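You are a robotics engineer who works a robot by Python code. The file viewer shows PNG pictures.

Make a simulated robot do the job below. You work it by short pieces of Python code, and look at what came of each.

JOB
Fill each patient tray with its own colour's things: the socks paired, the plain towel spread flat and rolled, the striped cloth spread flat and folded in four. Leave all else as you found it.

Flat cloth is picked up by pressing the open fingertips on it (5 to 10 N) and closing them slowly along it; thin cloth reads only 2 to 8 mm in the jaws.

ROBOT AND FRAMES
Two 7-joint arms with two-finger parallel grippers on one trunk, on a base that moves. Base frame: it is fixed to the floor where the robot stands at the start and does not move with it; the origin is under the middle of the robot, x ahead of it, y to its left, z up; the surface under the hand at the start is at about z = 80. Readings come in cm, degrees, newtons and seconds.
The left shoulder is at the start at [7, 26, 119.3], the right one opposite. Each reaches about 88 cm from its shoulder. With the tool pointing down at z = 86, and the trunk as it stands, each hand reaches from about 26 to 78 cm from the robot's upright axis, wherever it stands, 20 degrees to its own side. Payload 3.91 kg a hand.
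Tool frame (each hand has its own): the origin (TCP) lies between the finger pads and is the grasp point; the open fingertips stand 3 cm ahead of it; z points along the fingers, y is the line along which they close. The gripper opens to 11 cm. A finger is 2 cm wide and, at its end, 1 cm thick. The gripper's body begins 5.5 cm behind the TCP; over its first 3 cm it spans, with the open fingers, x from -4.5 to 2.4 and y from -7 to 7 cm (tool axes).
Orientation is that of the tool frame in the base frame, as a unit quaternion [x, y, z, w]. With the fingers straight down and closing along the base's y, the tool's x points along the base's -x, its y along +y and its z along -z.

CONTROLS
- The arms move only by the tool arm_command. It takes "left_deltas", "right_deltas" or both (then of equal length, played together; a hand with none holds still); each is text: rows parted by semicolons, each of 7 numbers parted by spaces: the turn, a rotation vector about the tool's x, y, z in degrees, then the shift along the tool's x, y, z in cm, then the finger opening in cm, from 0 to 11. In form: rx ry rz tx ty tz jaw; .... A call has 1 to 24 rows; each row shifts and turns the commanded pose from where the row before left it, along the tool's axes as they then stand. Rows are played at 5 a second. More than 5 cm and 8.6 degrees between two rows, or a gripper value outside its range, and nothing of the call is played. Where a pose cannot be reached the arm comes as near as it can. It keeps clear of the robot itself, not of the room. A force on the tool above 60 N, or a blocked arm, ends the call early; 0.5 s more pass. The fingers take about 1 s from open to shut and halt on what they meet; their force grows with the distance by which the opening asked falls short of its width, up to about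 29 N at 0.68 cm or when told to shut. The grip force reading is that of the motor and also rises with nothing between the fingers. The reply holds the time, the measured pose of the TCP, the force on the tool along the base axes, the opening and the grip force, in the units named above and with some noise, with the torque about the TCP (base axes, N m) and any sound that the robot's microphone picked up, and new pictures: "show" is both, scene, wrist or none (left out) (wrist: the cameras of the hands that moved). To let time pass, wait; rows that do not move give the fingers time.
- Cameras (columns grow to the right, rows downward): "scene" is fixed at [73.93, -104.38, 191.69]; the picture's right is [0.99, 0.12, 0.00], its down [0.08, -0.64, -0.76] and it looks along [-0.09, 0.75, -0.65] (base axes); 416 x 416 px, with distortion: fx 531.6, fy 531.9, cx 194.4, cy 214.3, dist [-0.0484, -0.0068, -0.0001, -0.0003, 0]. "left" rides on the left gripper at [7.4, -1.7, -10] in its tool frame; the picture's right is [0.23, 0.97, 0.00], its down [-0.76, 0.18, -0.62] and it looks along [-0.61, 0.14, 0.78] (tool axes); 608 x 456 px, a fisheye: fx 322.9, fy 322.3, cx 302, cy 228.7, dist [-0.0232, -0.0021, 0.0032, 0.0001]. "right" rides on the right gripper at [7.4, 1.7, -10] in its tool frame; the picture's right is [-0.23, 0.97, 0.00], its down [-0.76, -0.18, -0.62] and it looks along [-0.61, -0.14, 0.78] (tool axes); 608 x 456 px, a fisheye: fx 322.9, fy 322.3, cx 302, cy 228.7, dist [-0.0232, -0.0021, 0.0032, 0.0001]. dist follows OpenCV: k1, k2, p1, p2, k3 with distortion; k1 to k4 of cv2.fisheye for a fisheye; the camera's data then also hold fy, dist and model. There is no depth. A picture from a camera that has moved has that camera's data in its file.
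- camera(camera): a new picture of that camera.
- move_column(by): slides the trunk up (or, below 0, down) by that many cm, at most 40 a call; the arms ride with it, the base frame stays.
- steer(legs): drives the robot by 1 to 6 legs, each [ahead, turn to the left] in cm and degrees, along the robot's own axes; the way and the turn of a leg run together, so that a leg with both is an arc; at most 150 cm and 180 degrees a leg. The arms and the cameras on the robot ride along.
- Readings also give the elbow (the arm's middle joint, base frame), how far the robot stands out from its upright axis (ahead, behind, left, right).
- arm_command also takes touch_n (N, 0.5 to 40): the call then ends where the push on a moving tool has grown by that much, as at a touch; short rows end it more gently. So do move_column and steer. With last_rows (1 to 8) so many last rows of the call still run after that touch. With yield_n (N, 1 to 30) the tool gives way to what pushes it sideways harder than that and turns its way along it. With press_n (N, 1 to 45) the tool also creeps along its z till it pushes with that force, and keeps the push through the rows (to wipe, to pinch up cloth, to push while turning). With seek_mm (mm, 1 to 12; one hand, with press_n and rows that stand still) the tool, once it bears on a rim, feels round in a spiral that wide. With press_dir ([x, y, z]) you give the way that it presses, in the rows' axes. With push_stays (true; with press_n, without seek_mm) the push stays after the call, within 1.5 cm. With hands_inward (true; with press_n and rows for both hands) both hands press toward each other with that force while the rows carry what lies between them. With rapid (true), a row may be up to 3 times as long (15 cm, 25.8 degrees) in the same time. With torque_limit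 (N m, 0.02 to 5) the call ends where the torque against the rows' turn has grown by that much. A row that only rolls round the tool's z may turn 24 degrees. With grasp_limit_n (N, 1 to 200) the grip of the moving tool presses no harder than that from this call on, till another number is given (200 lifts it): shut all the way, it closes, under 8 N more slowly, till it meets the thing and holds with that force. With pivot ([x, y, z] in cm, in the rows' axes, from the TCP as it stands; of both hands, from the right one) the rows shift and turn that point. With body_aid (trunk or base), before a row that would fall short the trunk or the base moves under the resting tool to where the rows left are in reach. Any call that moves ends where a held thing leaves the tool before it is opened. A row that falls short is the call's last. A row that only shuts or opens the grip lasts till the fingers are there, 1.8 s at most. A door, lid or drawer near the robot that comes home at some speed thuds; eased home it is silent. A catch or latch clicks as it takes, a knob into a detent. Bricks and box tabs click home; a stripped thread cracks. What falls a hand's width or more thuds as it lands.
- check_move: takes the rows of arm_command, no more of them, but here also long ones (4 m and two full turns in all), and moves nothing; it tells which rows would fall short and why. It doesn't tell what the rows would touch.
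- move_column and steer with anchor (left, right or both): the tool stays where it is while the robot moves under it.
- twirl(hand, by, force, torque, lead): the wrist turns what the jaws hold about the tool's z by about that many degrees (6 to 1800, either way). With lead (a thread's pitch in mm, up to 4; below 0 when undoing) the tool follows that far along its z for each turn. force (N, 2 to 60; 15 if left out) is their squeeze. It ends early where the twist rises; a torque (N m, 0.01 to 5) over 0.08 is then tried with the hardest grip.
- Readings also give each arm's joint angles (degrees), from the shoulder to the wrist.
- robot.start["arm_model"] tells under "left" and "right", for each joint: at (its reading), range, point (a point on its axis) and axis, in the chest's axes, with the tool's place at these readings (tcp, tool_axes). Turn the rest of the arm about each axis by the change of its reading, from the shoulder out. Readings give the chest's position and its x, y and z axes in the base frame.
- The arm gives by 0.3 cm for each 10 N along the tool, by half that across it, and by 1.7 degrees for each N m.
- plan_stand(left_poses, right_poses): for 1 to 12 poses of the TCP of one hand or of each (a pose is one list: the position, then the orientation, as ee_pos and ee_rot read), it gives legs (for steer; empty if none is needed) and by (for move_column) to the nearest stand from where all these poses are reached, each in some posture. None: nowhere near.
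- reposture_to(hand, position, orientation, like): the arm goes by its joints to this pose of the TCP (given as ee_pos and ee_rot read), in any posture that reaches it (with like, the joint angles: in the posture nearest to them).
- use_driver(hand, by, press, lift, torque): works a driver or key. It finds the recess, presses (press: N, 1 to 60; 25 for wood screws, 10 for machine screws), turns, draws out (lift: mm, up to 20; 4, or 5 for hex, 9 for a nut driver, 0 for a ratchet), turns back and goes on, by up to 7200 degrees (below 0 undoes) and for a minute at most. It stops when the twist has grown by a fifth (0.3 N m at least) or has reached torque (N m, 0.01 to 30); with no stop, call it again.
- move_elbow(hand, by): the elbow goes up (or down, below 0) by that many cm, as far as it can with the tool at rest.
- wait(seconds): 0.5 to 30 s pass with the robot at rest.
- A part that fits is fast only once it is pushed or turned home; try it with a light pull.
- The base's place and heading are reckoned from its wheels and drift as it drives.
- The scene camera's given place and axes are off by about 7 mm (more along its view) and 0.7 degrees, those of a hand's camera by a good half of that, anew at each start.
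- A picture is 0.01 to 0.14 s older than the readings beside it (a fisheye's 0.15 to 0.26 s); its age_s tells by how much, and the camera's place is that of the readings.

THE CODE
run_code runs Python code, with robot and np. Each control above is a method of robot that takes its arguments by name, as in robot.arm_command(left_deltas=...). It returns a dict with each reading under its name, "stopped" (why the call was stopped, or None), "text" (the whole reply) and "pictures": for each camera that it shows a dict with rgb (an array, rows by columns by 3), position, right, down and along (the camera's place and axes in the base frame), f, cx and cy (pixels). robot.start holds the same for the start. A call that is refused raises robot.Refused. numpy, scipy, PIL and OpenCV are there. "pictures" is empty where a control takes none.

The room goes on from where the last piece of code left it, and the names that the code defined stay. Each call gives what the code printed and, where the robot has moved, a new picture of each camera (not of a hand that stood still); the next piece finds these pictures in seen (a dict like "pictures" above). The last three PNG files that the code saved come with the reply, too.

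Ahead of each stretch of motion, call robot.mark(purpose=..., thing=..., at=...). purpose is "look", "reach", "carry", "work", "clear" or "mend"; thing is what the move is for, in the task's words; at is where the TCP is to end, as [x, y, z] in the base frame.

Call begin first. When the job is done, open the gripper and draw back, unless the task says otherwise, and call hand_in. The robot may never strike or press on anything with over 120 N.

Request:
begin()

```text
The code runs in /workdir/runs/start0.
time: 0.0
left_ee_pos: [31.22, 5.22, 134.11]
left_ee_rot: [0.0, 1.0, 0.001, 0.0]
left_wrist_force: [0.0, 0.0, 0.0]
left_ft_torque: [0.0, 0.0, 0.0]
left_finger_gap: 11.0
left_finger_force: 0.0
left_joint angles: [169.5, 8.5, -112.7, 103.8, -52.9, 73.7, -164.9]
left_elbow: [15.0, 28.8, 156.3]
right_ee_pos: [38.73, -24.31, 127.14]
right_ee_rot: [0.0, 1.0, 0.0, 0.0]
right_wrist_force: [0.0, 0.0, 0.0]
right_ft_torque: [0.0, 0.0, 0.0]
right_finger_gap: 11.0
right_finger_force: 0.1
right_joint angles: [159.6, 29.9, -120.6, 113.8, -77.1, 56.5, 163.8]
right_elbow: [20.4, -42.5, 150.7]
trunk travel left (down, up): [-70.3, 23.7]
robot x, y, heading: [0.09, 0.1, 0.2]
stands out: [44.0, 28.0, 36.0, 50.0]
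chest position: [0.02, -0.01, 119.25]
chest axes: [[1.0, 0.0, -0.0001], [0.0, 1.0, 0.0001], [0.0001, -0.0001, 1.0]]
at 0 s; pictures: scene, right, left
```

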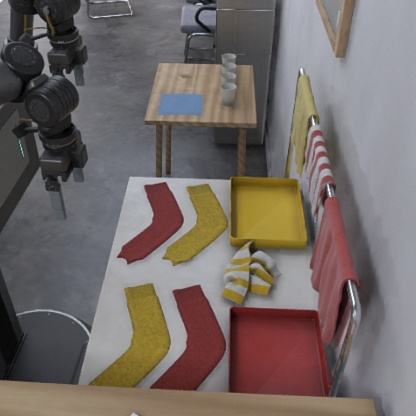

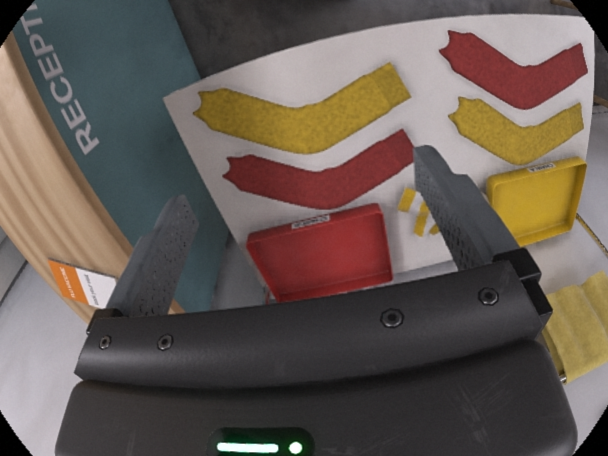

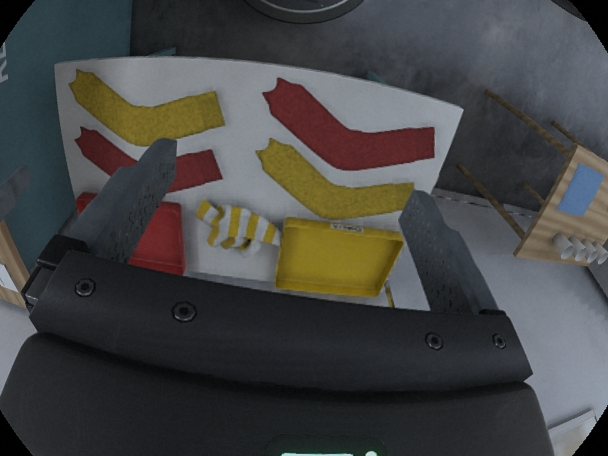

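```python
import cv2, json
from PIL import Image
print(robot.start.keys())
print(robot.start['text'])
for k,v in robot.start['pictures'].items():
    print(k, {a:(b if a!='rgb' else b.shape) for a,b in v.items()})
    im=Image.fromarray(v['rgb']); s=3 if k=='scene' else 2
    im.resize((im.width*s,im.height*s),Image.LANCZOS).save(f'{k}0.png')
print(robot.start['arm_model'])
```

```text
dict_keys(['stopped', 'text', 'time', 'left_ee_pos', 'left_ee_rot', 'left_wrist_force', 'left_ft_torque', 'left_finger_gap', 'left_finger_force', 'left_joint angles', 'left_elbow', 'right_ee_pos', 'right_ee_rot', 'right_wrist_force', 'right_ft_torque', 'right_finger_gap', 'right_finger_force', 'right_joint angles', 'right_elbow', 'trunk travel left (down, up)', 'robot x, y, heading', 'stands out', 'chest position', 'chest axes', 'pictures', 'arm_model'])
time: 0.0
left_ee_pos: [31.22, 5.22, 134.11]
left_ee_rot: [0.0, 1.0, 0.001, 0.0]
left_wrist_force: [0.0, 0.0, 0.0]
left_ft_torque: [0.0, 0.0, 0.0]
left_finger_gap: 11.0
left_finger_force: 0.0
left_joint angles: [169.5, 8.5, -112.7, 103.8, -52.9, 73.7, -164.9]
left_elbow: [15.0, 28.8, 156.3]
right_ee_pos: [38.73, -24.31, 127.14]
right_ee_rot: [0.0, 1.0, 0.0, 0.0]
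right_wrist_force: [0.0, 0.0, 0.0]
right_ft_torque: [0.0, 0.0, 0.0]
right_finger_gap: 11.0
right_finger_force: 0.1
right_joint angles: [159.6, 29.9, -120.6, 113.8, -77.1, 56.5, 163.8]
right_elbow: [20.4, -42.5, 150.7]
trunk travel left (down, up): [-70.3, 23.7]
robot x, y, heading: [0.09, 0.1, 0.2]
stands out: [44.0, 28.0, 36.0, 50.0]
chest position: [0.02, -0.01, 119.25]
chest axes: [[1.0, 0.0, -0.0001], [0.0, 1.0, 0.0001], [0.0001, -0.0001, 1.0]]
scene {'position': array([  73.93, -104.38,  191.69]), 'right': array([0.9924, 0.1234, 0.    ]), 'down': array([ 0.0801, -0.6443, -0.7606]), 'along': array([-0.0939,  0.7548, -0.6492]), 'f': 531.6, 'cx': 194.4, 'cy': 214.3, 'fy': 531.9, 'dist': array([-0.0484, -0.0068, -0.0001, -0.0003,  0.    ]), 'model': 'radial', 'age_s': 0.087, 'rgb': (416, 416, 3)}
right {'position': array([ 31.42, -22.58, 137.05]), 'right': array([2.274e-01, 9.738e-01, 3.000e-04]), 'down': array([ 0.7628, -0.1783,  0.6216]), 'along': array([ 0.6054, -0.1412, -0.7833]), 'f': 322.9, 'cx': 302.0, 'cy': 228.7, 'fy': 322.3, 'dist': array([-0.0232, -0.0021,  0.0032,  0.0001]), 'model': 'fisheye', 'age_s': 0.223, 'rgb': (456, 608, 3)}
left {'position': array([ 23.81,   3.56, 143.97]), 'right': array([-0.2268,  0.9739,  0.0022]), 'down': array([0.7624, 0.1762, 0.6227]), 'along': array([ 0.6061,  0.1429, -0.7825]), 'f': 322.9, 'cx': 302.0, 'cy': 228.7, 'fy': 322.3, 'dist': array([-0.0232, -0.0021,  0.0032,  0.0001]), 'model': 'fisheye', 'age_s': 0.238, 'rgb': (456, 608, 3)}
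{'left': {'at': [169.55, 8.48, -112.74, 103.79, -52.9, 73.69, -164.87], 'range': [[-66.0, 170.0], [-23.0, 147.0], [-147.0, 147.0], [2.0, 144.0], [-84.0, 84.0], [-115.0, 115.0], [-172.0, 172.0]], 'point': [[6.98, 18.79, 0.01], [6.98, 26.03, 0.01], [9.02, 27.7, 11.05], [15.02, 28.78, 37.01], [23.99, 7.18, 36.04], [31.18, 5.23, 33.87], [31.18, 5.24, 28.37]], 'axis': [[0.0, -1.0, 0.0001], [-0.9834, 0.0, 0.1813], [-0.1793, -0.1475, -0.9727], [0.8967, 0.3823, -0.2233], [-0.2706, 0.0741, -0.9598], [0.2615, 0.9652, 0.0008], [-0.0004, -0.0007, 1.0]], 'slides': [False, False, False, False, False, False, False], 'tcp': [31.18, 5.25, 14.87], 'tool_axes': [[-1.0, 0.0005, -0.0004], [0.0005, 1.0, 0.0007], [0.0004, 0.0007, -1.0]]}, 'right': {'at': [159.55, 29.85, -120.57, 113.83, -77.12, 56.5, 163.81], 'range': [[-66.0, 170.0], [-23.0, 147.0], [-147.0, 147.0], [2.0, 144.0], [-84.0, 84.0], [-115.0, 115.0], [-172.0, 172.0]], 'point': [[6.98, -18.77, 0.01], [6.98, -26.0, 0.01], [10.42, -31.65, 9.24], [20.39, -42.52, 31.46], [32.49, -22.48, 31.18], [38.69, -24.28, 26.9], [38.69, -24.29, 21.4]], 'axis': [[0.0, -1.0, 0.0001], [0.937, 0.0, -0.3493], [0.3029, -0.4977, 0.8127], [-0.7184, 0.4412, 0.5379], [0.5301, -0.1536, 0.8339], [0.279, 0.9603, -0.0005], [-0.0002, -0.0005, -1.0]], 'slides': [False, False, False, False, False, False, False], 'tcp': [38.69, -24.29, 7.9], 'tool_axes': [[-1.0, 0.0002, 0.0002], [0.0002, 1.0, -0.0005], [-0.0002, -0.0005, -1.0]]}}
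at 0 s; pictures: scene0.png, right0.png, left0.png
```

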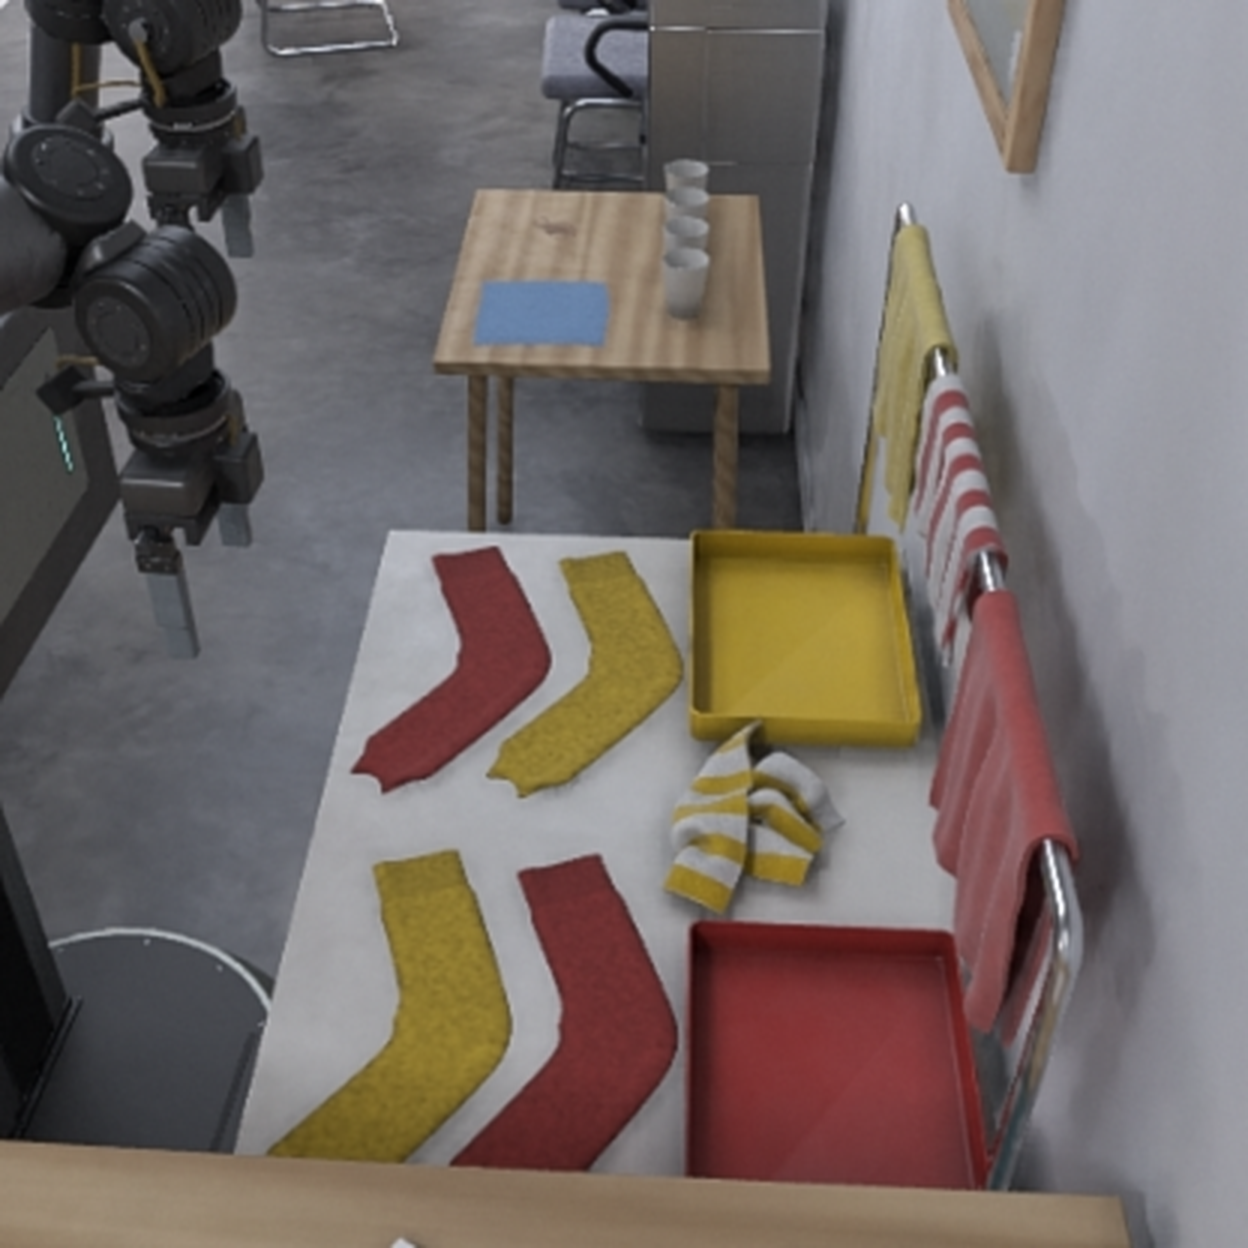

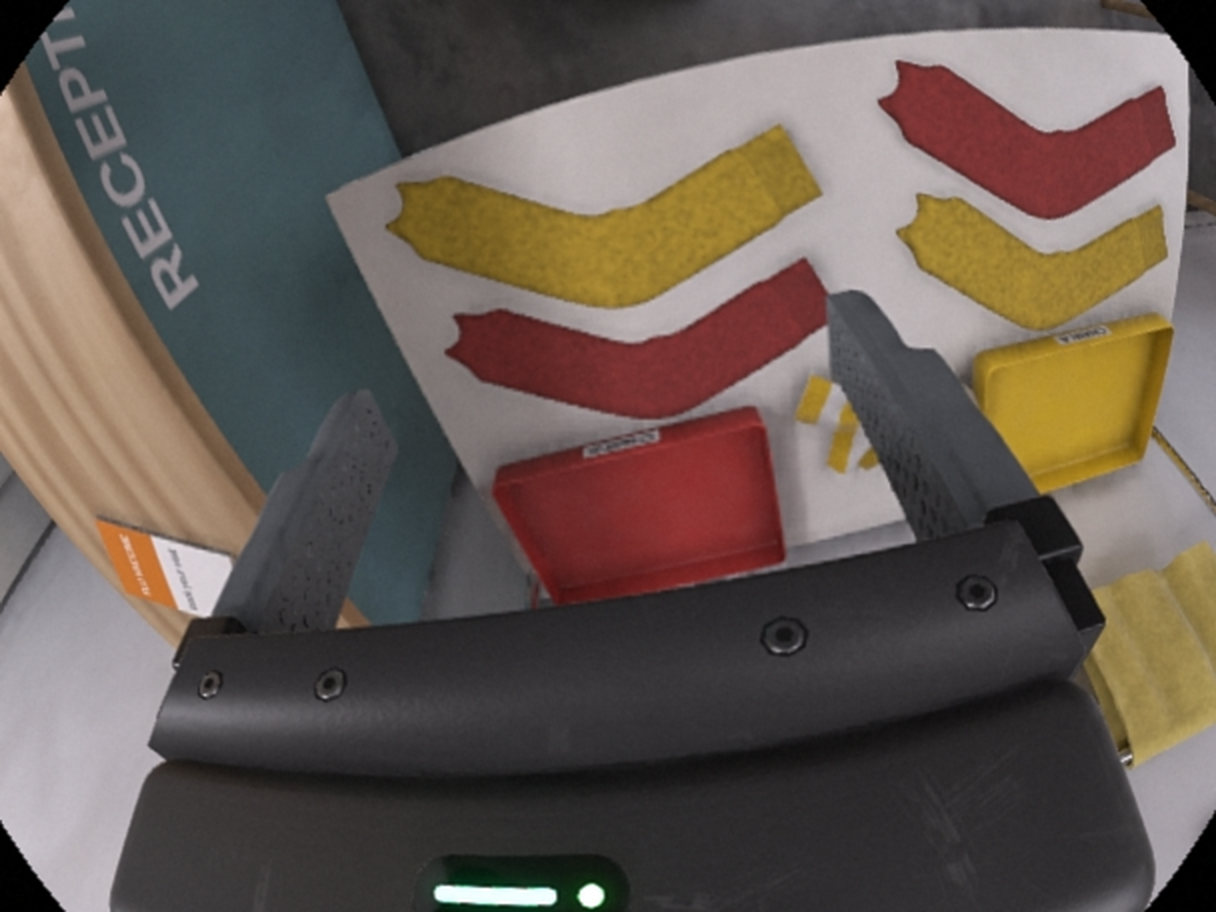

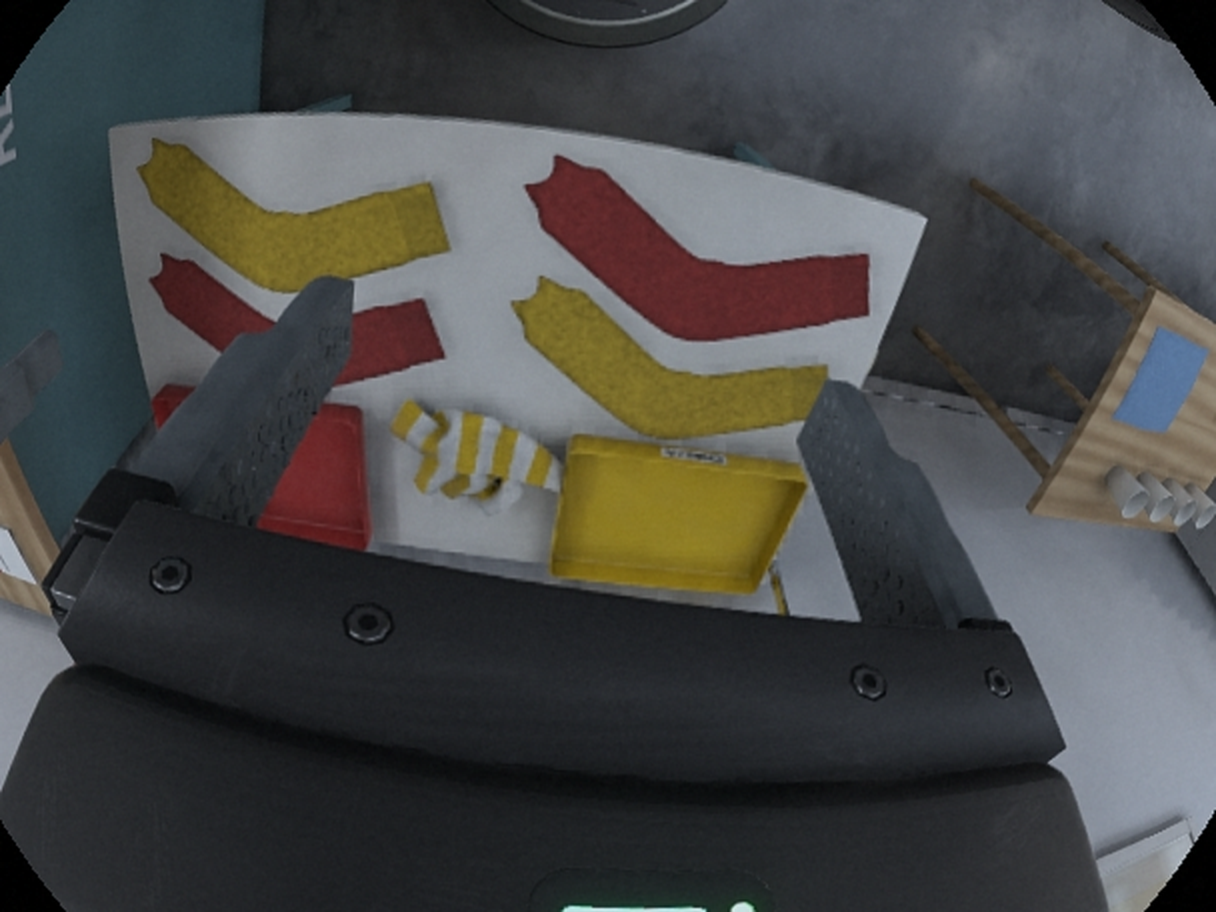

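```python
from scipy.spatial.transform import Rotation as Rot, Slerp
def cam_R(c): return np.stack([c['right'],c['down'],c['along']],0).astype(float)
def K_of(c): return np.array([[c['f'],0,c['cx']],[0,c.get('fy',c['f']),c['cy']],[0,0,1.]])
def project(c,P):
    P=np.asarray(P,float).reshape(-1,3)
    Q=(P-np.asarray(c['position']))@cam_R(c).T
    d=np.asarray(c['dist'],float)
    if c['model']=='fisheye':
        r=np.hypot(Q[:,0],Q[:,1]); th=np.arctan2(r,Q[:,2])
        thd=th*(1+d[0]*th**2+d[1]*th**4+d[2]*th**6+d[3]*th**8)
        s=thd/np.maximum(r,1e-9)
        x=Q[:,0]*s;y=Q[:,1]*s
    else:
        z=np.where(Q[:,2]>1e-3,Q[:,2],1e-3)
        a=Q[:,0]/z;b=Q[:,1]/z;r2=np.minimum(a*a+b*b,2.0)
        k=1+d[0]*r2+d[1]*r2**2+d[4]*r2**3
        x=a*k+2*d[2]*a*b+d[3]*(r2+2*a*a); y=b*k+d[2]*(r2+2*b*b)+2*d[3]*a*b
    return np.stack([c['f']*x+c['cx'],c['fy']*y+c['cy']],1)
def ray(c,uv):
    uv=np.asarray(uv,float).reshape(-1,2); d=np.asarray(c['dist'],float)
    x=(uv[:,0]-c['cx'])/c['f'];y=(uv[:,1]-c['cy'])/c['fy']
    if c['model']=='fisheye':
        thd=np.hypot(x,y);th=thd.copy()
        for _ in range(20):
            th=thd/(1+d[0]*th**2+d[1]*th**4+d[2]*th**6+d[3]*th**8)
        s=np.sin(th)/np.maximum(thd,1e-9)
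        Q=np.stack([x*s,y*s,np.cos(th)],1)
    else:
        p=cv2.undistortPoints(uv.reshape(-1,1,2),K_of(c),d).reshape(-1,2)
        Q=np.c_[p,np.ones(len(p))];Q/=np.linalg.norm(Q,axis=1,keepdims=True)
    return Q@cam_R(c)
def onz(c,uv,z=80.):
    D=ray(c,uv);o=np.asarray(c['position'],float)
    t=(z-o[2])/D[:,2]
    return o+D*t[:,None]
def tri(obs):
    A=np.zeros((3,3));b=np.zeros(3);L=[]
    for c,uv in obs:
        d=ray(c,uv)[0];o=np.asarray(c['position'],float);M=np.eye(3)-np.outer(d,d);A+=M;b+=M@o;L.append((M,o))
    p=np.linalg.solve(A,b)
    return p,[round(float(np.linalg.norm(M@(p-o))),2) for M,o in L]
def ortho(c,z=80.,xr=(25,110),yr=(-65,45),s=10,grid=True,name=None):
    # picture: up = +x, left = +y
    xs=xr[1]-(np.arange(int((xr[1]-xr[0])*s))+.5)/s; ys=yr[1]-(np.arange(int((yr[1]-yr[0])*s))+.5)/s
    X,Y=np.meshgrid(xs,ys,indexing='ij')
    uv=project(c,np.c_[X.ravel(),Y.ravel(),np.full(X.size,z)]).astype(np.float32)
    im=cv2.remap(c['rgb'],uv[:,0].reshape(X.shape),uv[:,1].reshape(X.shape),cv2.INTER_CUBIC)
    if grid:
        im=im.copy(); ov=im.copy(); st=10 if s<14 else 5
        for x in range(int(np.ceil(xr[0]/st)*st),int(xr[1])+1,st):
            r=int((xr[1]-x)*s);cv2.line(ov,(0,r),(im.shape[1],r),(0,255,255),1)
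        for y in range(int(np.ceil(yr[0]/st)*st),int(yr[1])+1,st):
            q=int((yr[1]-y)*s);cv2.line(ov,(q,0),(q,im.shape[0]),(0,255,255),1)
        im=cv2.addWeighted(im,.65,ov,.35,0)
        for x in range(int(np.ceil(xr[0]/st)*st),int(xr[1])+1,st):
            cv2.putText(im,str(x),(2,int((xr[1]-x)*s)-2),0,.45,(0,90,255),1,cv2.LINE_AA)
        for y in range(int(np.ceil(yr[0]/st)*st),int(yr[1])+1,st):
            cv2.putText(im,str(y),(int((yr[1]-y)*s)+2,12),0,.45,(0,90,255),1,cv2.LINE_AA)
    if name: Image.fromarray(im).save(name)
    return im
def big(c,name,s=2,box=None):
    im=Image.fromarray(c['rgb'])
    if box: im=im.crop(box)
    im.resize((int(im.width*s),int(im.height*s)),Image.LANCZOS).save(name)
P0=robot.start['pictures']
for k in P0: ortho(P0[k],name=f'o_{k}.png')
```

```text
at 0 s; pictures: o_scene.png, o_right.png, o_left.png
```

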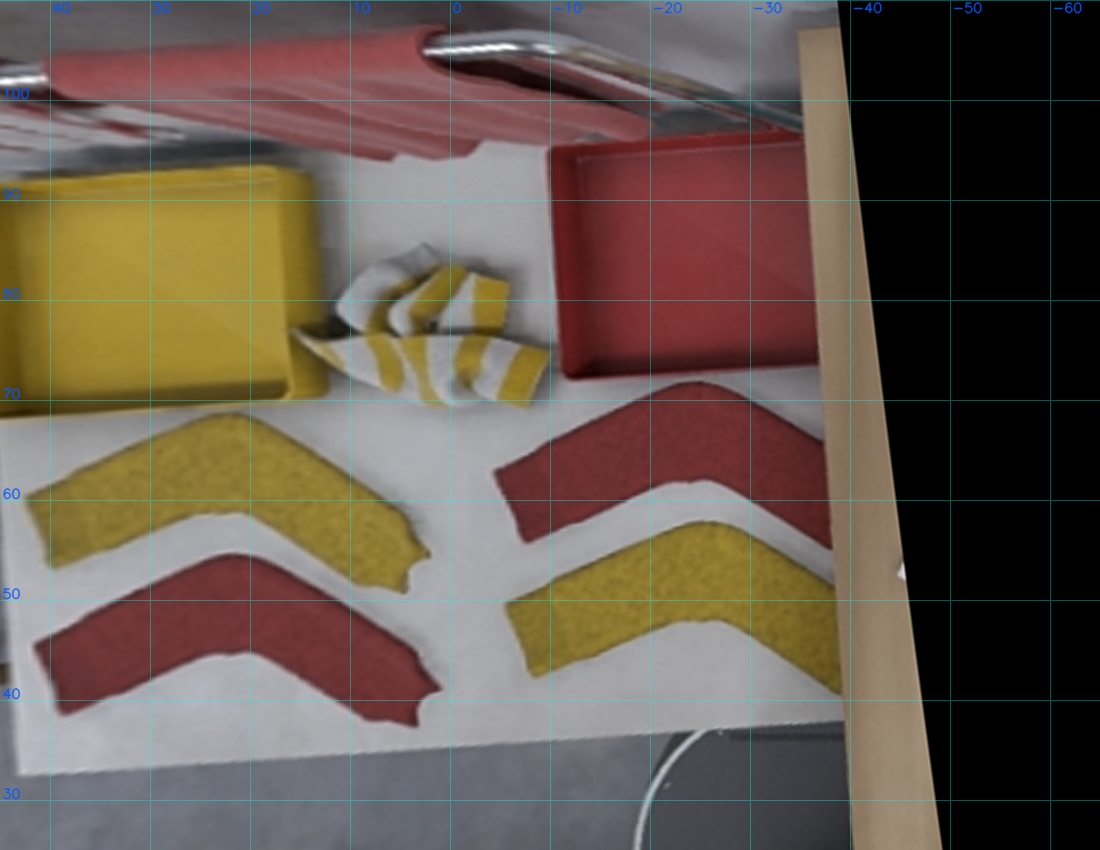

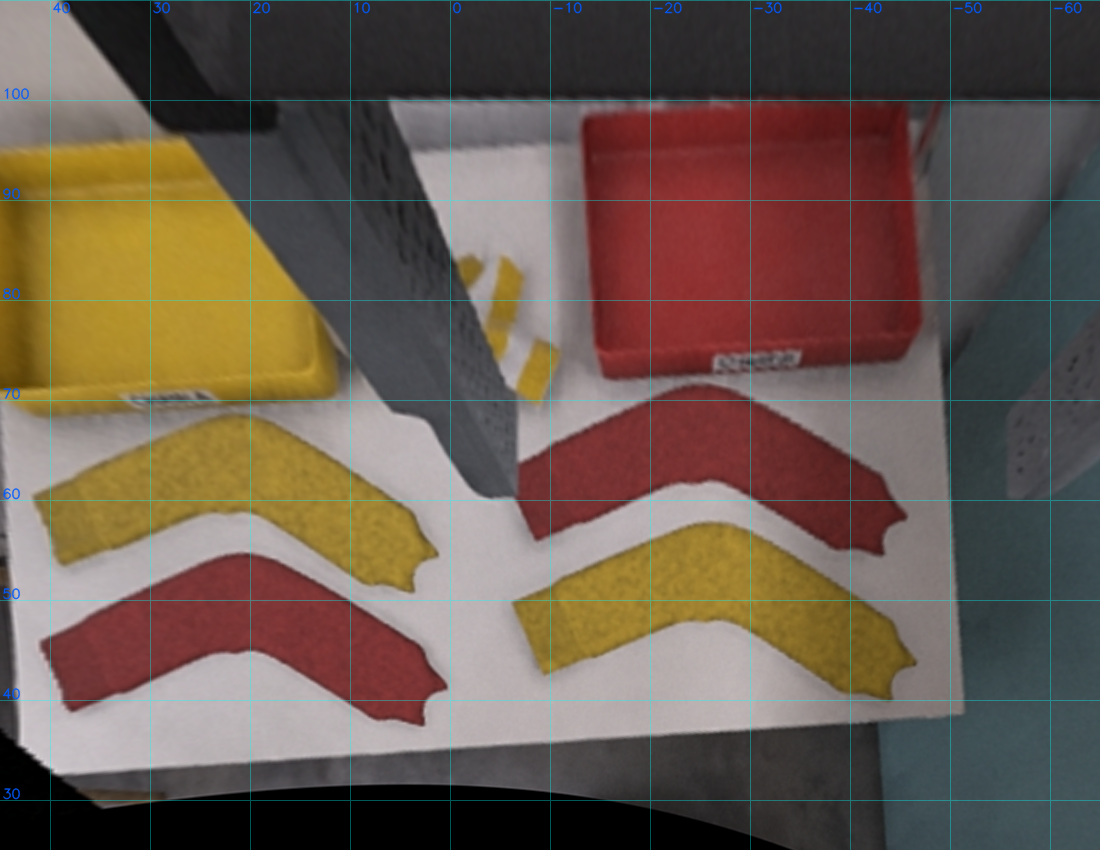

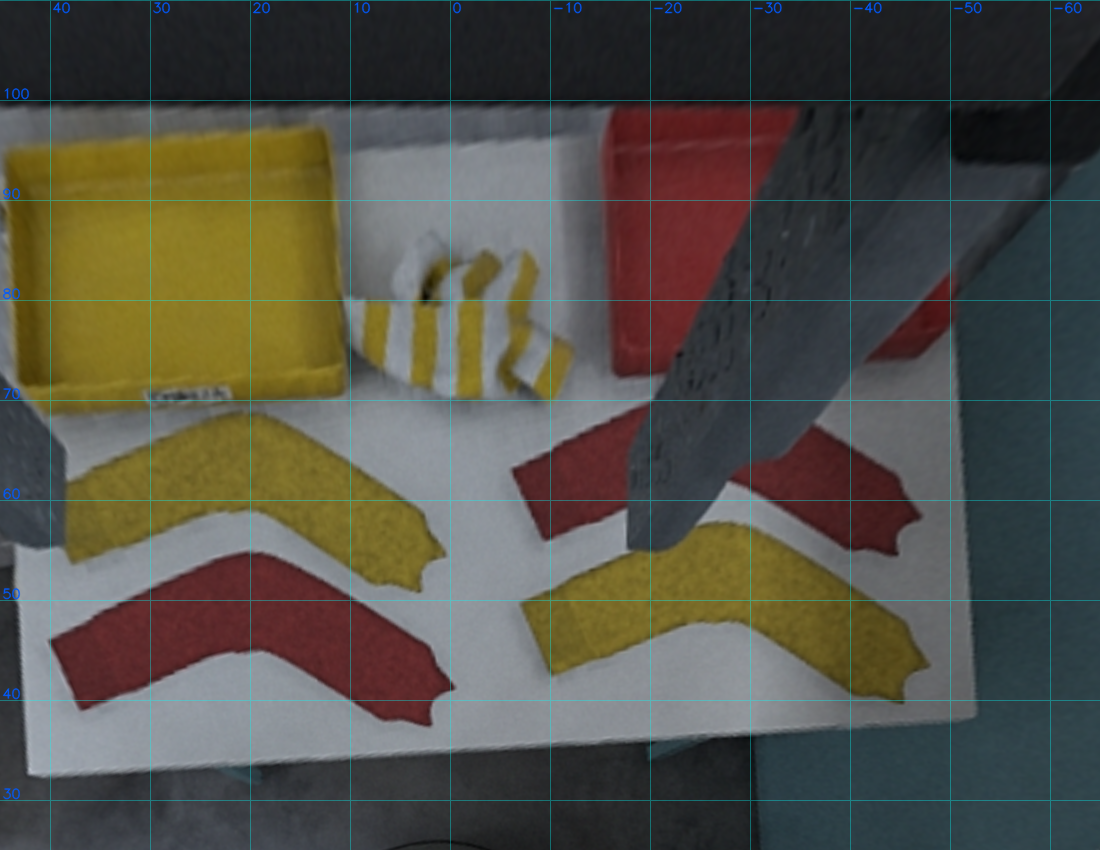

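```python
S,Rr,L=P0['scene'],P0['right'],P0['left']
def T(s=None,r=None,l=None):
    o=[]
    if s is not None:o.append((S,(np.array(s)+.5)/3-.5))
    if r is not None:o.append((Rr,(np.array(r)+.5)/2-.5))
    if l is not None:o.append((L,(np.array(l)+.5)/2-.5))
    p,e=tri(o);return np.round(p,1),e
print('red toe',T((352,771),(878,102),(525,186)))
print('red cuff',T((433,555),(1163,87),(869,255)))
print('yel toe',T((486,776),(896,233),(511,303)))
print('yel2 cuff',T((373,865),(781,124),(430,182)))
print('table FL',T((388,531),None,(927,218)))
print('table FR',T(None,(326,196),(109,128)))
print('ytray rim FL',T((692,534),(1172,326),(806,484)))
print('ytray rim BL',T((893,538),(1145,459),(756,592)))
print('ytray rim FR',T((692,714),(985,368),(566,458)))
print('ytray rim BR',T((919,722),None,(552,575)))
print('rtray rim FL',T((692,925),(765,423),(360,425)))
print('rtray rim BL',T((953,934),(785,560),(368,548)))
print('rail at yellow near end',T((940,355),(1130,757)))
print('yellow towel bottom near corner',T((898,530),(1088,592)))
big(S,'a.png',7,(270,50,400,230)); big(S,'b.png',6,(280,170,400,416)); big(Rr,'c.png',6,(480,180,608,400))
```

```text
red toe (array([39.8, -0.9, 84.6]), [0.92, 0.95, 0.79])
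red cuff (array([38.8, 36.4, 81.7]), [0.35, 0.11, 0.3])
yel toe (array([52.3, -0.1, 84.7]), [0.64, 0.85, 0.75])
yel2 cuff (array([42.3, -9.7, 81.4]), [0.31, 0.09, 0.32])
table FL (array([32.5, 41.8, 80.7]), [0.15, 0.15])
table FR (array([ 38. , -50.1,  82.6]), [0.36, 0.36])
ytray rim FL (array([68. , 40.2, 84.6]), [0.21, 0.3, 0.18])
ytray rim BL (array([90.4, 42.8, 84. ]), [0.42, 0.37, 0.53])
ytray rim FR (array([70. , 10.2, 84.9]), [0.4, 0.8, 0.5])
ytray rim BR (array([92.3, 12.2, 84.5]), [0.29, 0.29])
rtray rim FL (array([ 72. , -15.1,  83.8]), [0.18, 0.2, 0.17])
rtray rim BL (array([ 94.1, -14. ,  84. ]), [0.66, 0.45, 0.57])
rail at yellow near end (array([ 89.2,  15.5, 123.2]), [0.32, 0.32])
yellow towel bottom near corner (array([ 88.3,  19. , 103. ]), [0.15, 0.15])
at 0 s; pictures: a.png, b.png, c.png
```

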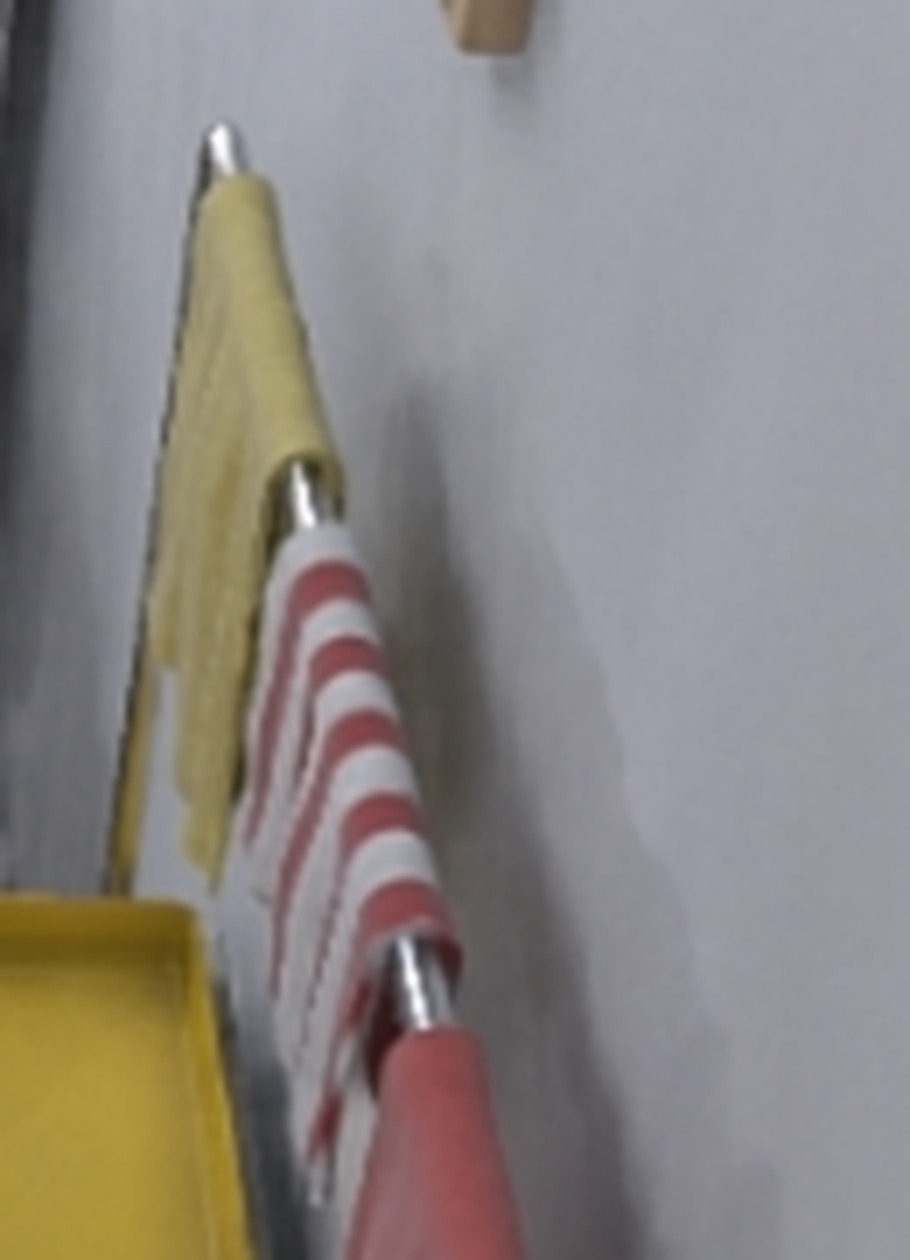

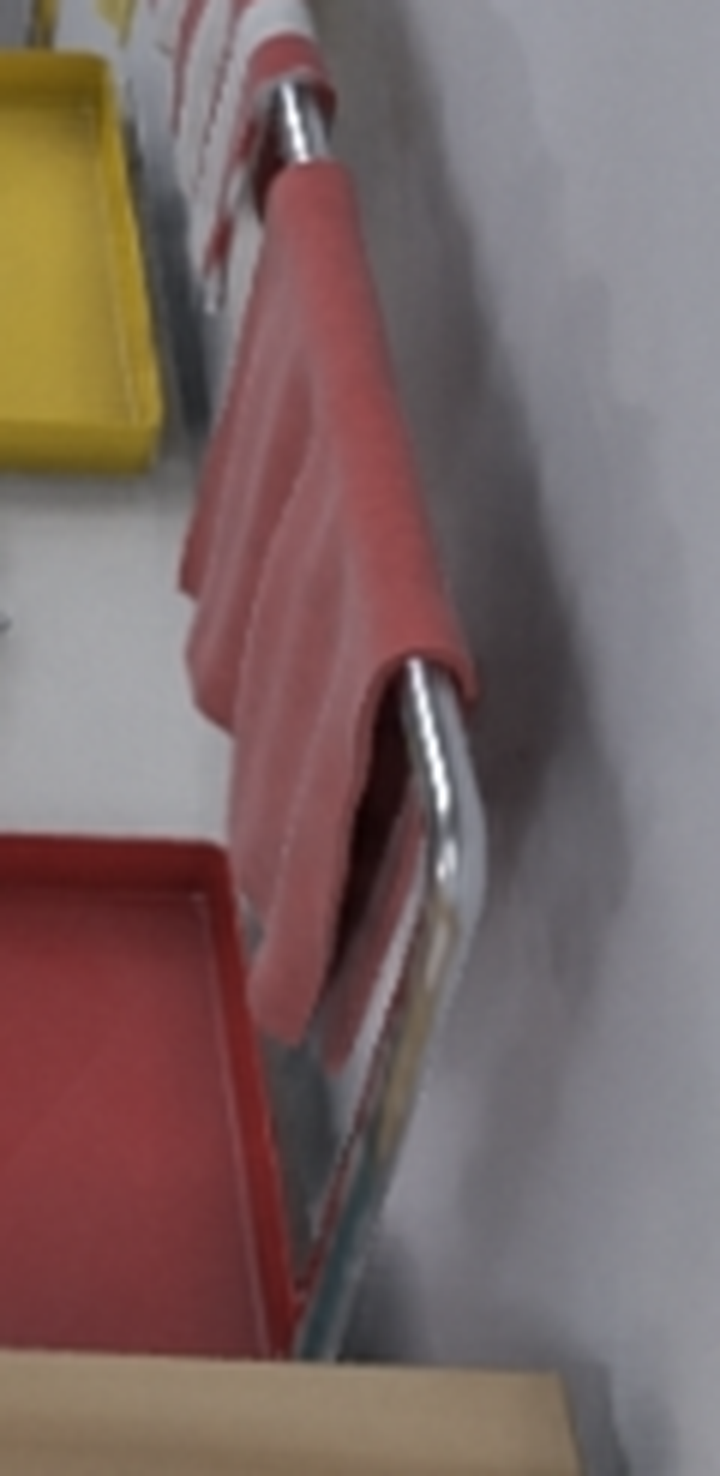

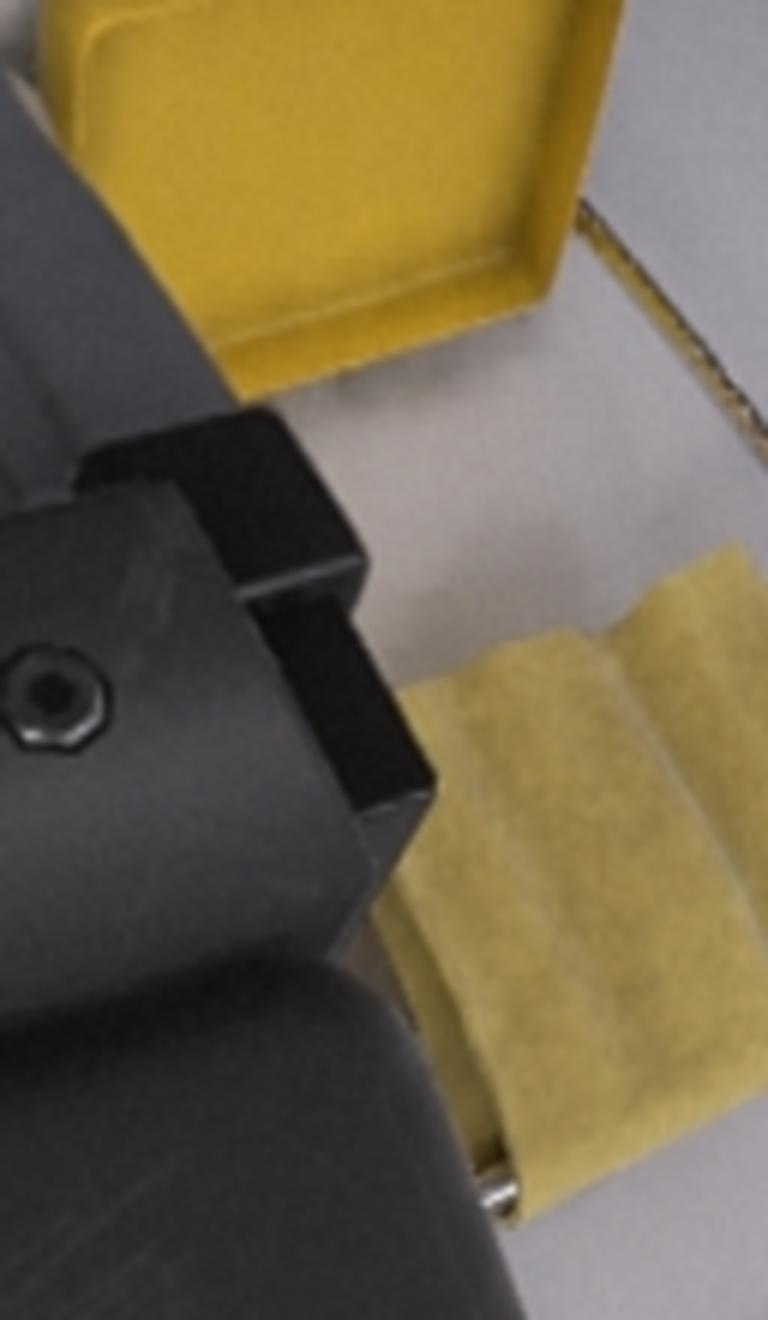

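```python
for n,uv in dict(far_bend=(905,210),y_far=(912,228),y_near=(940,347),s_far=(946,377),s_near=(986,553),r_far=(996,593),r_near=(1052,840),near_bend=(1065,930)).items():
    print(n,[np.round(onz(S,(np.array(uv)+.5)/3-.5,z)[0],1) for z in (120,123,126)])
print('feet',onz(L,[(165,52),(375,76)],2),'base rim',onz(L,[(304,22)],10),onz(S,[(45,310),(90,335)],25))
AM=robot.start['arm_model']
def fk(hand,q,chest=np.array([0,0,119.25]),Rc=np.eye(3),pts=False):
    m=AM[hand];R=np.eye(3);t=np.zeros(3);J=[];P=[]
    for i in range(7):
        a=np.array(m['axis'][i],float);a/=np.linalg.norm(a);p=np.array(m['point'][i],float)
        P.append(R@p+t);J.append(R@a)
        Ri=Rot.from_rotvec(a*np.radians(q[i]-m['at'][i])).as_matrix()
        t=t+R@(p-Ri@p);R=R@Ri
    pos=Rc@(R@np.array(m['tcp'])+t)+chest;Rt=Rc@R@np.array(m['tool_axes']).T
    if pts:return pos,Rt,np.array(P)@Rc.T+chest,np.array(J)@Rc.T
    return pos,Rt
print(fk('left',robot.start['left_joint angles'],pts=True))
print(fk('left',[0]*7,pts=True))
print([a for a in dir(robot) if not a.startswith('_')])
import time
```

```text
far_bend [array([ 87.7,  51. , 120. ]), array([ 87.2,  44.5, 123. ]), array([ 86.6,  38. , 126. ])]
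y_far [array([ 88.3,  46.9, 120. ]), array([ 87.7,  40.6, 123. ]), array([ 87.1,  34.2, 126. ])]
y_near [array([ 90. ,  23.3, 120. ]), array([ 89.3,  17.9, 123. ]), array([ 88.6,  12.6, 126. ])]
s_far [array([ 90.3,  18.1, 120. ]), array([ 89.6,  13. , 123. ]), array([ 88.9,   7.9, 126. ])]
s_near [array([ 92.,  -7., 120.]), array([ 91.2, -11.1, 123. ]), array([ 90.5, -15.1, 126. ])]
r_far [array([ 92.4, -11.7, 120. ]), array([ 91.6, -15.6, 123. ]), array([ 90.8, -19.5, 126. ])]
r_near [array([ 94.1, -35.7, 120. ]), array([ 93.2, -38.6, 123. ]), array([ 92.4, -41.5, 126. ])]
near_bend [array([ 94.1, -42.8, 120. ]), array([ 93.3, -45.3, 123. ]), array([ 92.4, -47.9, 126. ])]
feet [[ 49.15028927 -53.0350901    2.        ]
 [ 42.65808191  41.27896855   2.        ]] base rim [[26.75894016  5.34465604 10.        ]] [[-2.29497424 23.45017989 25.        ]
 [18.93792161 13.88623733 25.        ]]
(array([ 31.17304444,   5.24577535, 134.10636151]), array([[-9.99998614e-01,  1.67875388e-03, -6.04309866e-04],
       [ 1.67821203e-03,  9.99998867e-01,  4.33546905e-04],
       [ 6.04686583e-04,  4.32331905e-04, -1.00000005e+00]]), array([[  6.98      ,  18.79      , 119.26      ],
       [  6.98000063,  26.03      , 119.26      ],
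       [  9.0295279 ,  27.70391865, 130.2976417 ],
       [ 15.05017151,  28.79238521, 156.25250812],
       [ 24.00521692,   7.18621465, 155.28175816],
       [ 31.19212164,   5.23083015, 153.10635658],
       [ 31.18660197,   5.2393661 , 147.60635688]]), array([[ 0.00000000e+00, -9.99999995e-01,  9.99999995e-05],
       [-9.83268329e-01,  8.58132738e-08,  1.82163096e-01],
       [-1.80134889e-01, -1.47841534e-01, -9.72468150e-01],
       [ 8.96723937e-01,  3.81626460e-01, -2.24159378e-01],
       [-2.71363396e-01,  7.39803153e-02, -9.59629522e-01],
       [ 2.62133089e-01,  9.65031691e-01,  2.79736937e-04],
       [ 6.04309669e-04, -4.33546764e-04,  9.99999723e-01]]))
(array([ 6.97282137, 26.0115999 , 31.46049812]), array([[-1.00000020e+00, -1.78447222e-05,  9.00711681e-05],
       [-1.81330761e-05,  1.00000037e+00, -9.22232971e-05],
       [-9.04194853e-05, -9.24249089e-05, -1.00000032e+00]]), array([[  6.98      ,  18.79      , 119.26      ],
       [  6.98013132,  26.02999986, 119.25856401],
       [  6.97638321,  26.02392641, 107.90814335],
       [ 10.07648505,  26.02242478,  81.42272536],
       [  6.97997672,  26.01534358,  58.21985084],
       [  6.97277857,  26.0181656 ,  50.46050549],
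       [  6.97700569,  26.01229771,  44.96050115]]), array([[ 0.00000000e+00, -9.99999995e-01,  9.99999995e-05],
       [ 9.99999997e-01, -1.81231298e-05,  7.36651530e-05],
       [-1.00552210e-04,  1.65847830e-04,  9.99999981e-01],
       [ 2.25220115e-05, -9.99999979e-01,  2.02197603e-04],
       [ 1.00000000e+00,  1.77758378e-05,  1.87073686e-05],
       [ 9.35342758e-06, -9.99999994e-01,  1.11984164e-04],
       [-9.00711388e-05,  9.22232672e-05,  9.99999992e-01]]))
['Refused', 'start']
at 0 s; pictures: none, as the robot has not moved
```

```python
from scipy.optimize import least_squares
from scipy.interpolate import PchipInterpolator
ST=dict(robot.start); LOG=[]
def upd(r):
    for k,v in r.items():
        if k!='pictures': ST[k]=v
    LOG.append(r); return r
def pose(h): return np.array(ST[h+'_ee_pos'],float),Rot.from_quat(ST[h+'_ee_rot']).as_matrix()
RD=np.diag([-1.,1,-1])
def Rz(a):return Rot.from_euler('z',a,degrees=True).as_matrix()
def Rx(a):return Rot.from_euler('x',a,degrees=True).as_matrix()
def Ry(a):return Rot.from_euler('y',a,degrees=True).as_matrix()
def down(yaw=0,fwd=0,side=0):
    # yaw about base z; fwd: fingers lean toward (yawed) +x; side: fingers lean toward (yawed) +y
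    return Rz(yaw)@Rx(side)@Ry(-fwd)@RD
def tcp_of(tip,R): return np.asarray(tip,float)-3*R[:,2]
def tip_of(h):
    p,R=pose(h);return p+3*R[:,2]
def ang(A,B):return np.degrees(Rot.from_matrix(A.T@B).magnitude())
def plan(wps,step=4.0,astep=7.5,ease=True,jaw0=None,n=None):
    # wps: {hand:[(tcp,R,jaw),...]} same length -> {hand:[(p,R,jaw) per row]}
    hs=list(wps);m=len(wps[hs[0]]);full={}
    for h in hs:
        p,R=pose(h);full[h]=[(p,R,JAW[h])]+[(np.asarray(a,float),b,c) for a,b,c in wps[h]]
    seg=[max(max(np.linalg.norm(full[h][i+1][0]-full[h][i][0])/step,ang(full[h][i][1],full[h][i+1][1])/astep,abs(full[h][i+1][2]-full[h][i][2])/2.5,.2) for h in hs) for i in range(m)]
    t=np.r_[0,np.cumsum(seg)]
    N=n or max(1,int(np.ceil(t[-1]+(1.0 if ease and t[-1]>1.2 else 0))))
    while True:
        w=np.ones(N)
        if ease and N>=3: w[0]=.55;w[-1]=.45
        u=np.minimum(np.cumsum(w)/w.sum()*t[-1],t[-1]);out={};ok=True
        for h in hs:
            Pp=PchipInterpolator(t,np.array([f[0] for f in full[h]]))(u)
            Rs=Slerp(t,Rot.from_matrix([f[1] for f in full[h]]))(u).as_matrix()
            Jw=np.interp(u,t,[f[2] for f in full[h]])
            out[h]=list(zip(Pp,Rs,Jw));pp,RR,_=full[h][0]
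            for a,b,c in out[h]:
                if np.linalg.norm(a-pp)>4.9 or ang(RR,b)>8.5:ok=False
                pp,RR=a,b
        if ok:return out
        N+=1
def rows_text(p,R,seq):
    s=[]
    for a,b,c in seq:
        rv=np.degrees(Rot.from_matrix(R.T@b).as_rotvec());d=R.T@(a-p)
        s.append(' '.join('%.3f'%v for v in (*rv,*d,float(np.clip(c,0,11)))));p,R=a,b
    return '; '.join(s)
JAW={'left':11.,'right':11.}
def status(r=None):
    for h in('left','right'):
        print(h,'tip',np.round(tip_of(h),2),'gap',ST[h+'_finger_gap'],'F',ST[h+'_wrist_force'],'gripF',ST[h+'_finger_force'],'q',ST[h+'_joint angles'])
    print('t',ST['time'],'stopped',ST['stopped'],'base',ST['robot x, y, heading'],'chest z',ST['chest position'][2])
def play(seqs,**kw):
    hs=list(seqs);N=len(seqs[hs[0]]);k=int(np.ceil(N/24));b=np.round(np.linspace(0,N,k+1)).astype(int)
    cur={h:pose(h) for h in hs}
    for i in range(k):
        a={h+'_deltas':rows_text(*cur[h],seqs[h][b[i]:b[i+1]]) for h in hs}
        r=upd(robot.arm_command(**a,**kw))
        for h in hs: JAW[h]=float(seqs[h][b[i+1]-1][2]);cur[h]=seqs[h][b[i+1]-1][:2]
        if r['stopped']: print('STOPPED',r['stopped']);break
    return r
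def chk(seqs):
    hs=list(seqs);N=len(seqs[hs[0]]);idx=np.unique(np.round(np.linspace(0,N-1,min(N,24))).astype(int))
    r=robot.check_move(**{h+'_deltas':rows_text(*pose(h),[seqs[h][i] for i in idx]) for h in hs})
    print(N,'rows;',r['text']);return r
def W(tip,R,jaw):return (tcp_of(tip,R),R,jaw)
def go(left=None,right=None,step=4.0,astep=7.5,check=False,n=None,ease=True,**kw):
    w={}
    if left is not None:w['left']=left
    if right is not None:w['right']=right
    s=plan(w,step,astep,ease=ease,n=n)
    return chk(s) if check else play(s,**kw)
def ik(h,p,R,base=(0,0,0),cz=119.25,q0=None,tries=1):
    lo,hi=np.array(AM[h]['range']).T;Rc=Rz(base[2]);ch=np.array([base[0],base[1],cz]);best=None
    rng=np.random.default_rng(0)
    for k in range(tries):
        s=np.clip(np.array(q0 if q0 is not None else ST[h+'_joint angles'],float),lo+1,hi-1) if k==0 else rng.uniform(lo+5,hi-5)
        def f(q):
            a,b=fk(h,q,ch,Rc);return np.r_[a-p,np.degrees(Rot.from_matrix(R.T@b).as_rotvec())*.5,(q-s)*.002]
        r=least_squares(f,s,bounds=(lo,hi),max_nfev=60);e=np.linalg.norm(r.fun[:6])
        if best is None or e<best[0]:best=(e,r.x)
        if e<.1:break
    return round(best[0],2),np.round(best[1],0)
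print('trunk edge',[np.round(S['position']+ray(S,(115/3,490/3))[0]*t,1) for t in (130,145,160,175)])
print('striped bottom',[np.round(S['position']+ray(S,(948/3,665/3))[0]*t,1) for t in (120,125,130,135)])
print('red bottom',[np.round(S['position']+ray(S,(985/3,1032/3))[0]*t,1) for t in (105,110,115,120)])
for bx in (0,12):
  print('base',bx)
  for h,tip,R in [('left',(47,-10,80),down(23)),('right',(44,-41,80),down(-30)),('left',(58,38,80),down(23)),('right',(55,7,80),down(-30)),('right',(41,6,80),down(-30)),('left',(61,-10,80),down(23)),('left',(76,36,82),down(0)),('right',(79,-40,82),down(0))]:
    print(h,tip,ik(h,tcp_of(tip,R),R,(bx,0,0)))
```

```text
trunk edge [array([ 25. ,  -7.5, 120.2]), array([ 19.3,   3.7, 111.9]), array([ 13.7,  14.9, 103.7]), array([ 8. , 26.1, 95.4])]
striped bottom [array([ 89.7, -13.8, 114.5]), array([ 90.4, -10.1, 111.3]), array([ 91. ,  -6.3, 108.1]), array([ 91.7,  -2.5, 104.9])]
red bottom [array([ 91.5, -42.2, 108.9]), array([ 92.3, -39.2, 105. ]), array([ 93.2, -36.3, 101. ]), array([ 94. , -33.3,  97.1])]
base 0
left (47, -10, 80) (np.float64(0.0), array([ 100.,  -23., -131.,   76.,  -48.,   19., -144.]))
right (44, -41, 80) (np.float64(0.0), array([ 101.,   55., -130.,  111.,  -59.,   -4.,  172.]))
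left (58, 38, 80) (np.float64(7.92), array([ 107.,   27., -147.,   94.,  -43.,    7., -172.]))
right (55, 7, 80) (np.float64(0.85), array([ 79., -20., -89.,  33., -84.,  -9., 172.]))
right (41, 6, 80) (np.float64(11.23), array([ 73., -23., -94.,  36., -84.,  -4., 172.]))
left (61, -10, 80) (np.float64(3.13), array([  91.,  -23., -131.,   42.,  -55.,   29., -172.]))
left (76, 36, 82) (np.float64(21.62), array([ 105.,   14., -147.,   74.,  -38.,   12., -172.]))
right (79, -40, 82) (np.float64(7.02), array([  86.,   12., -147.,   18.,  -46.,   47.,  123.]))
base 12
left (47, -10, 80) (np.float64(0.0), array([  98.,  -23., -121.,   98.,  -55.,    4., -127.]))
right (44, -41, 80) (np.float64(1.6), array([ 50.,  73., -66., 130., -84., -17., 172.]))
left (58, 38, 80) (np.float64(4.72), array([ 110.,   37., -147.,  115.,  -47.,   -6., -172.]))
right (55, 7, 80) (np.float64(9.49), array([ 74., -23., -91.,  35., -84.,  -7., 172.]))
right (41, 6, 80) (np.float64(6.46), array([   6.,   -8.,  -55.,  114.,   -0., -115.,   85.]))
left (61, -10, 80) (np.float64(0.0), array([  99.,  -23., -131.,   71.,  -49.,   21., -148.]))
left (76, 36, 82) (np.float64(16.79), array([ 110.,   17., -147.,   97.,  -45.,    1., -172.]))
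right (79, -40, 82) (np.float64(0.0), array([  96.,   21., -147.,   48.,  -47.,   38.,  130.]))
at 0 s; pictures: none, as the robot has not moved
```

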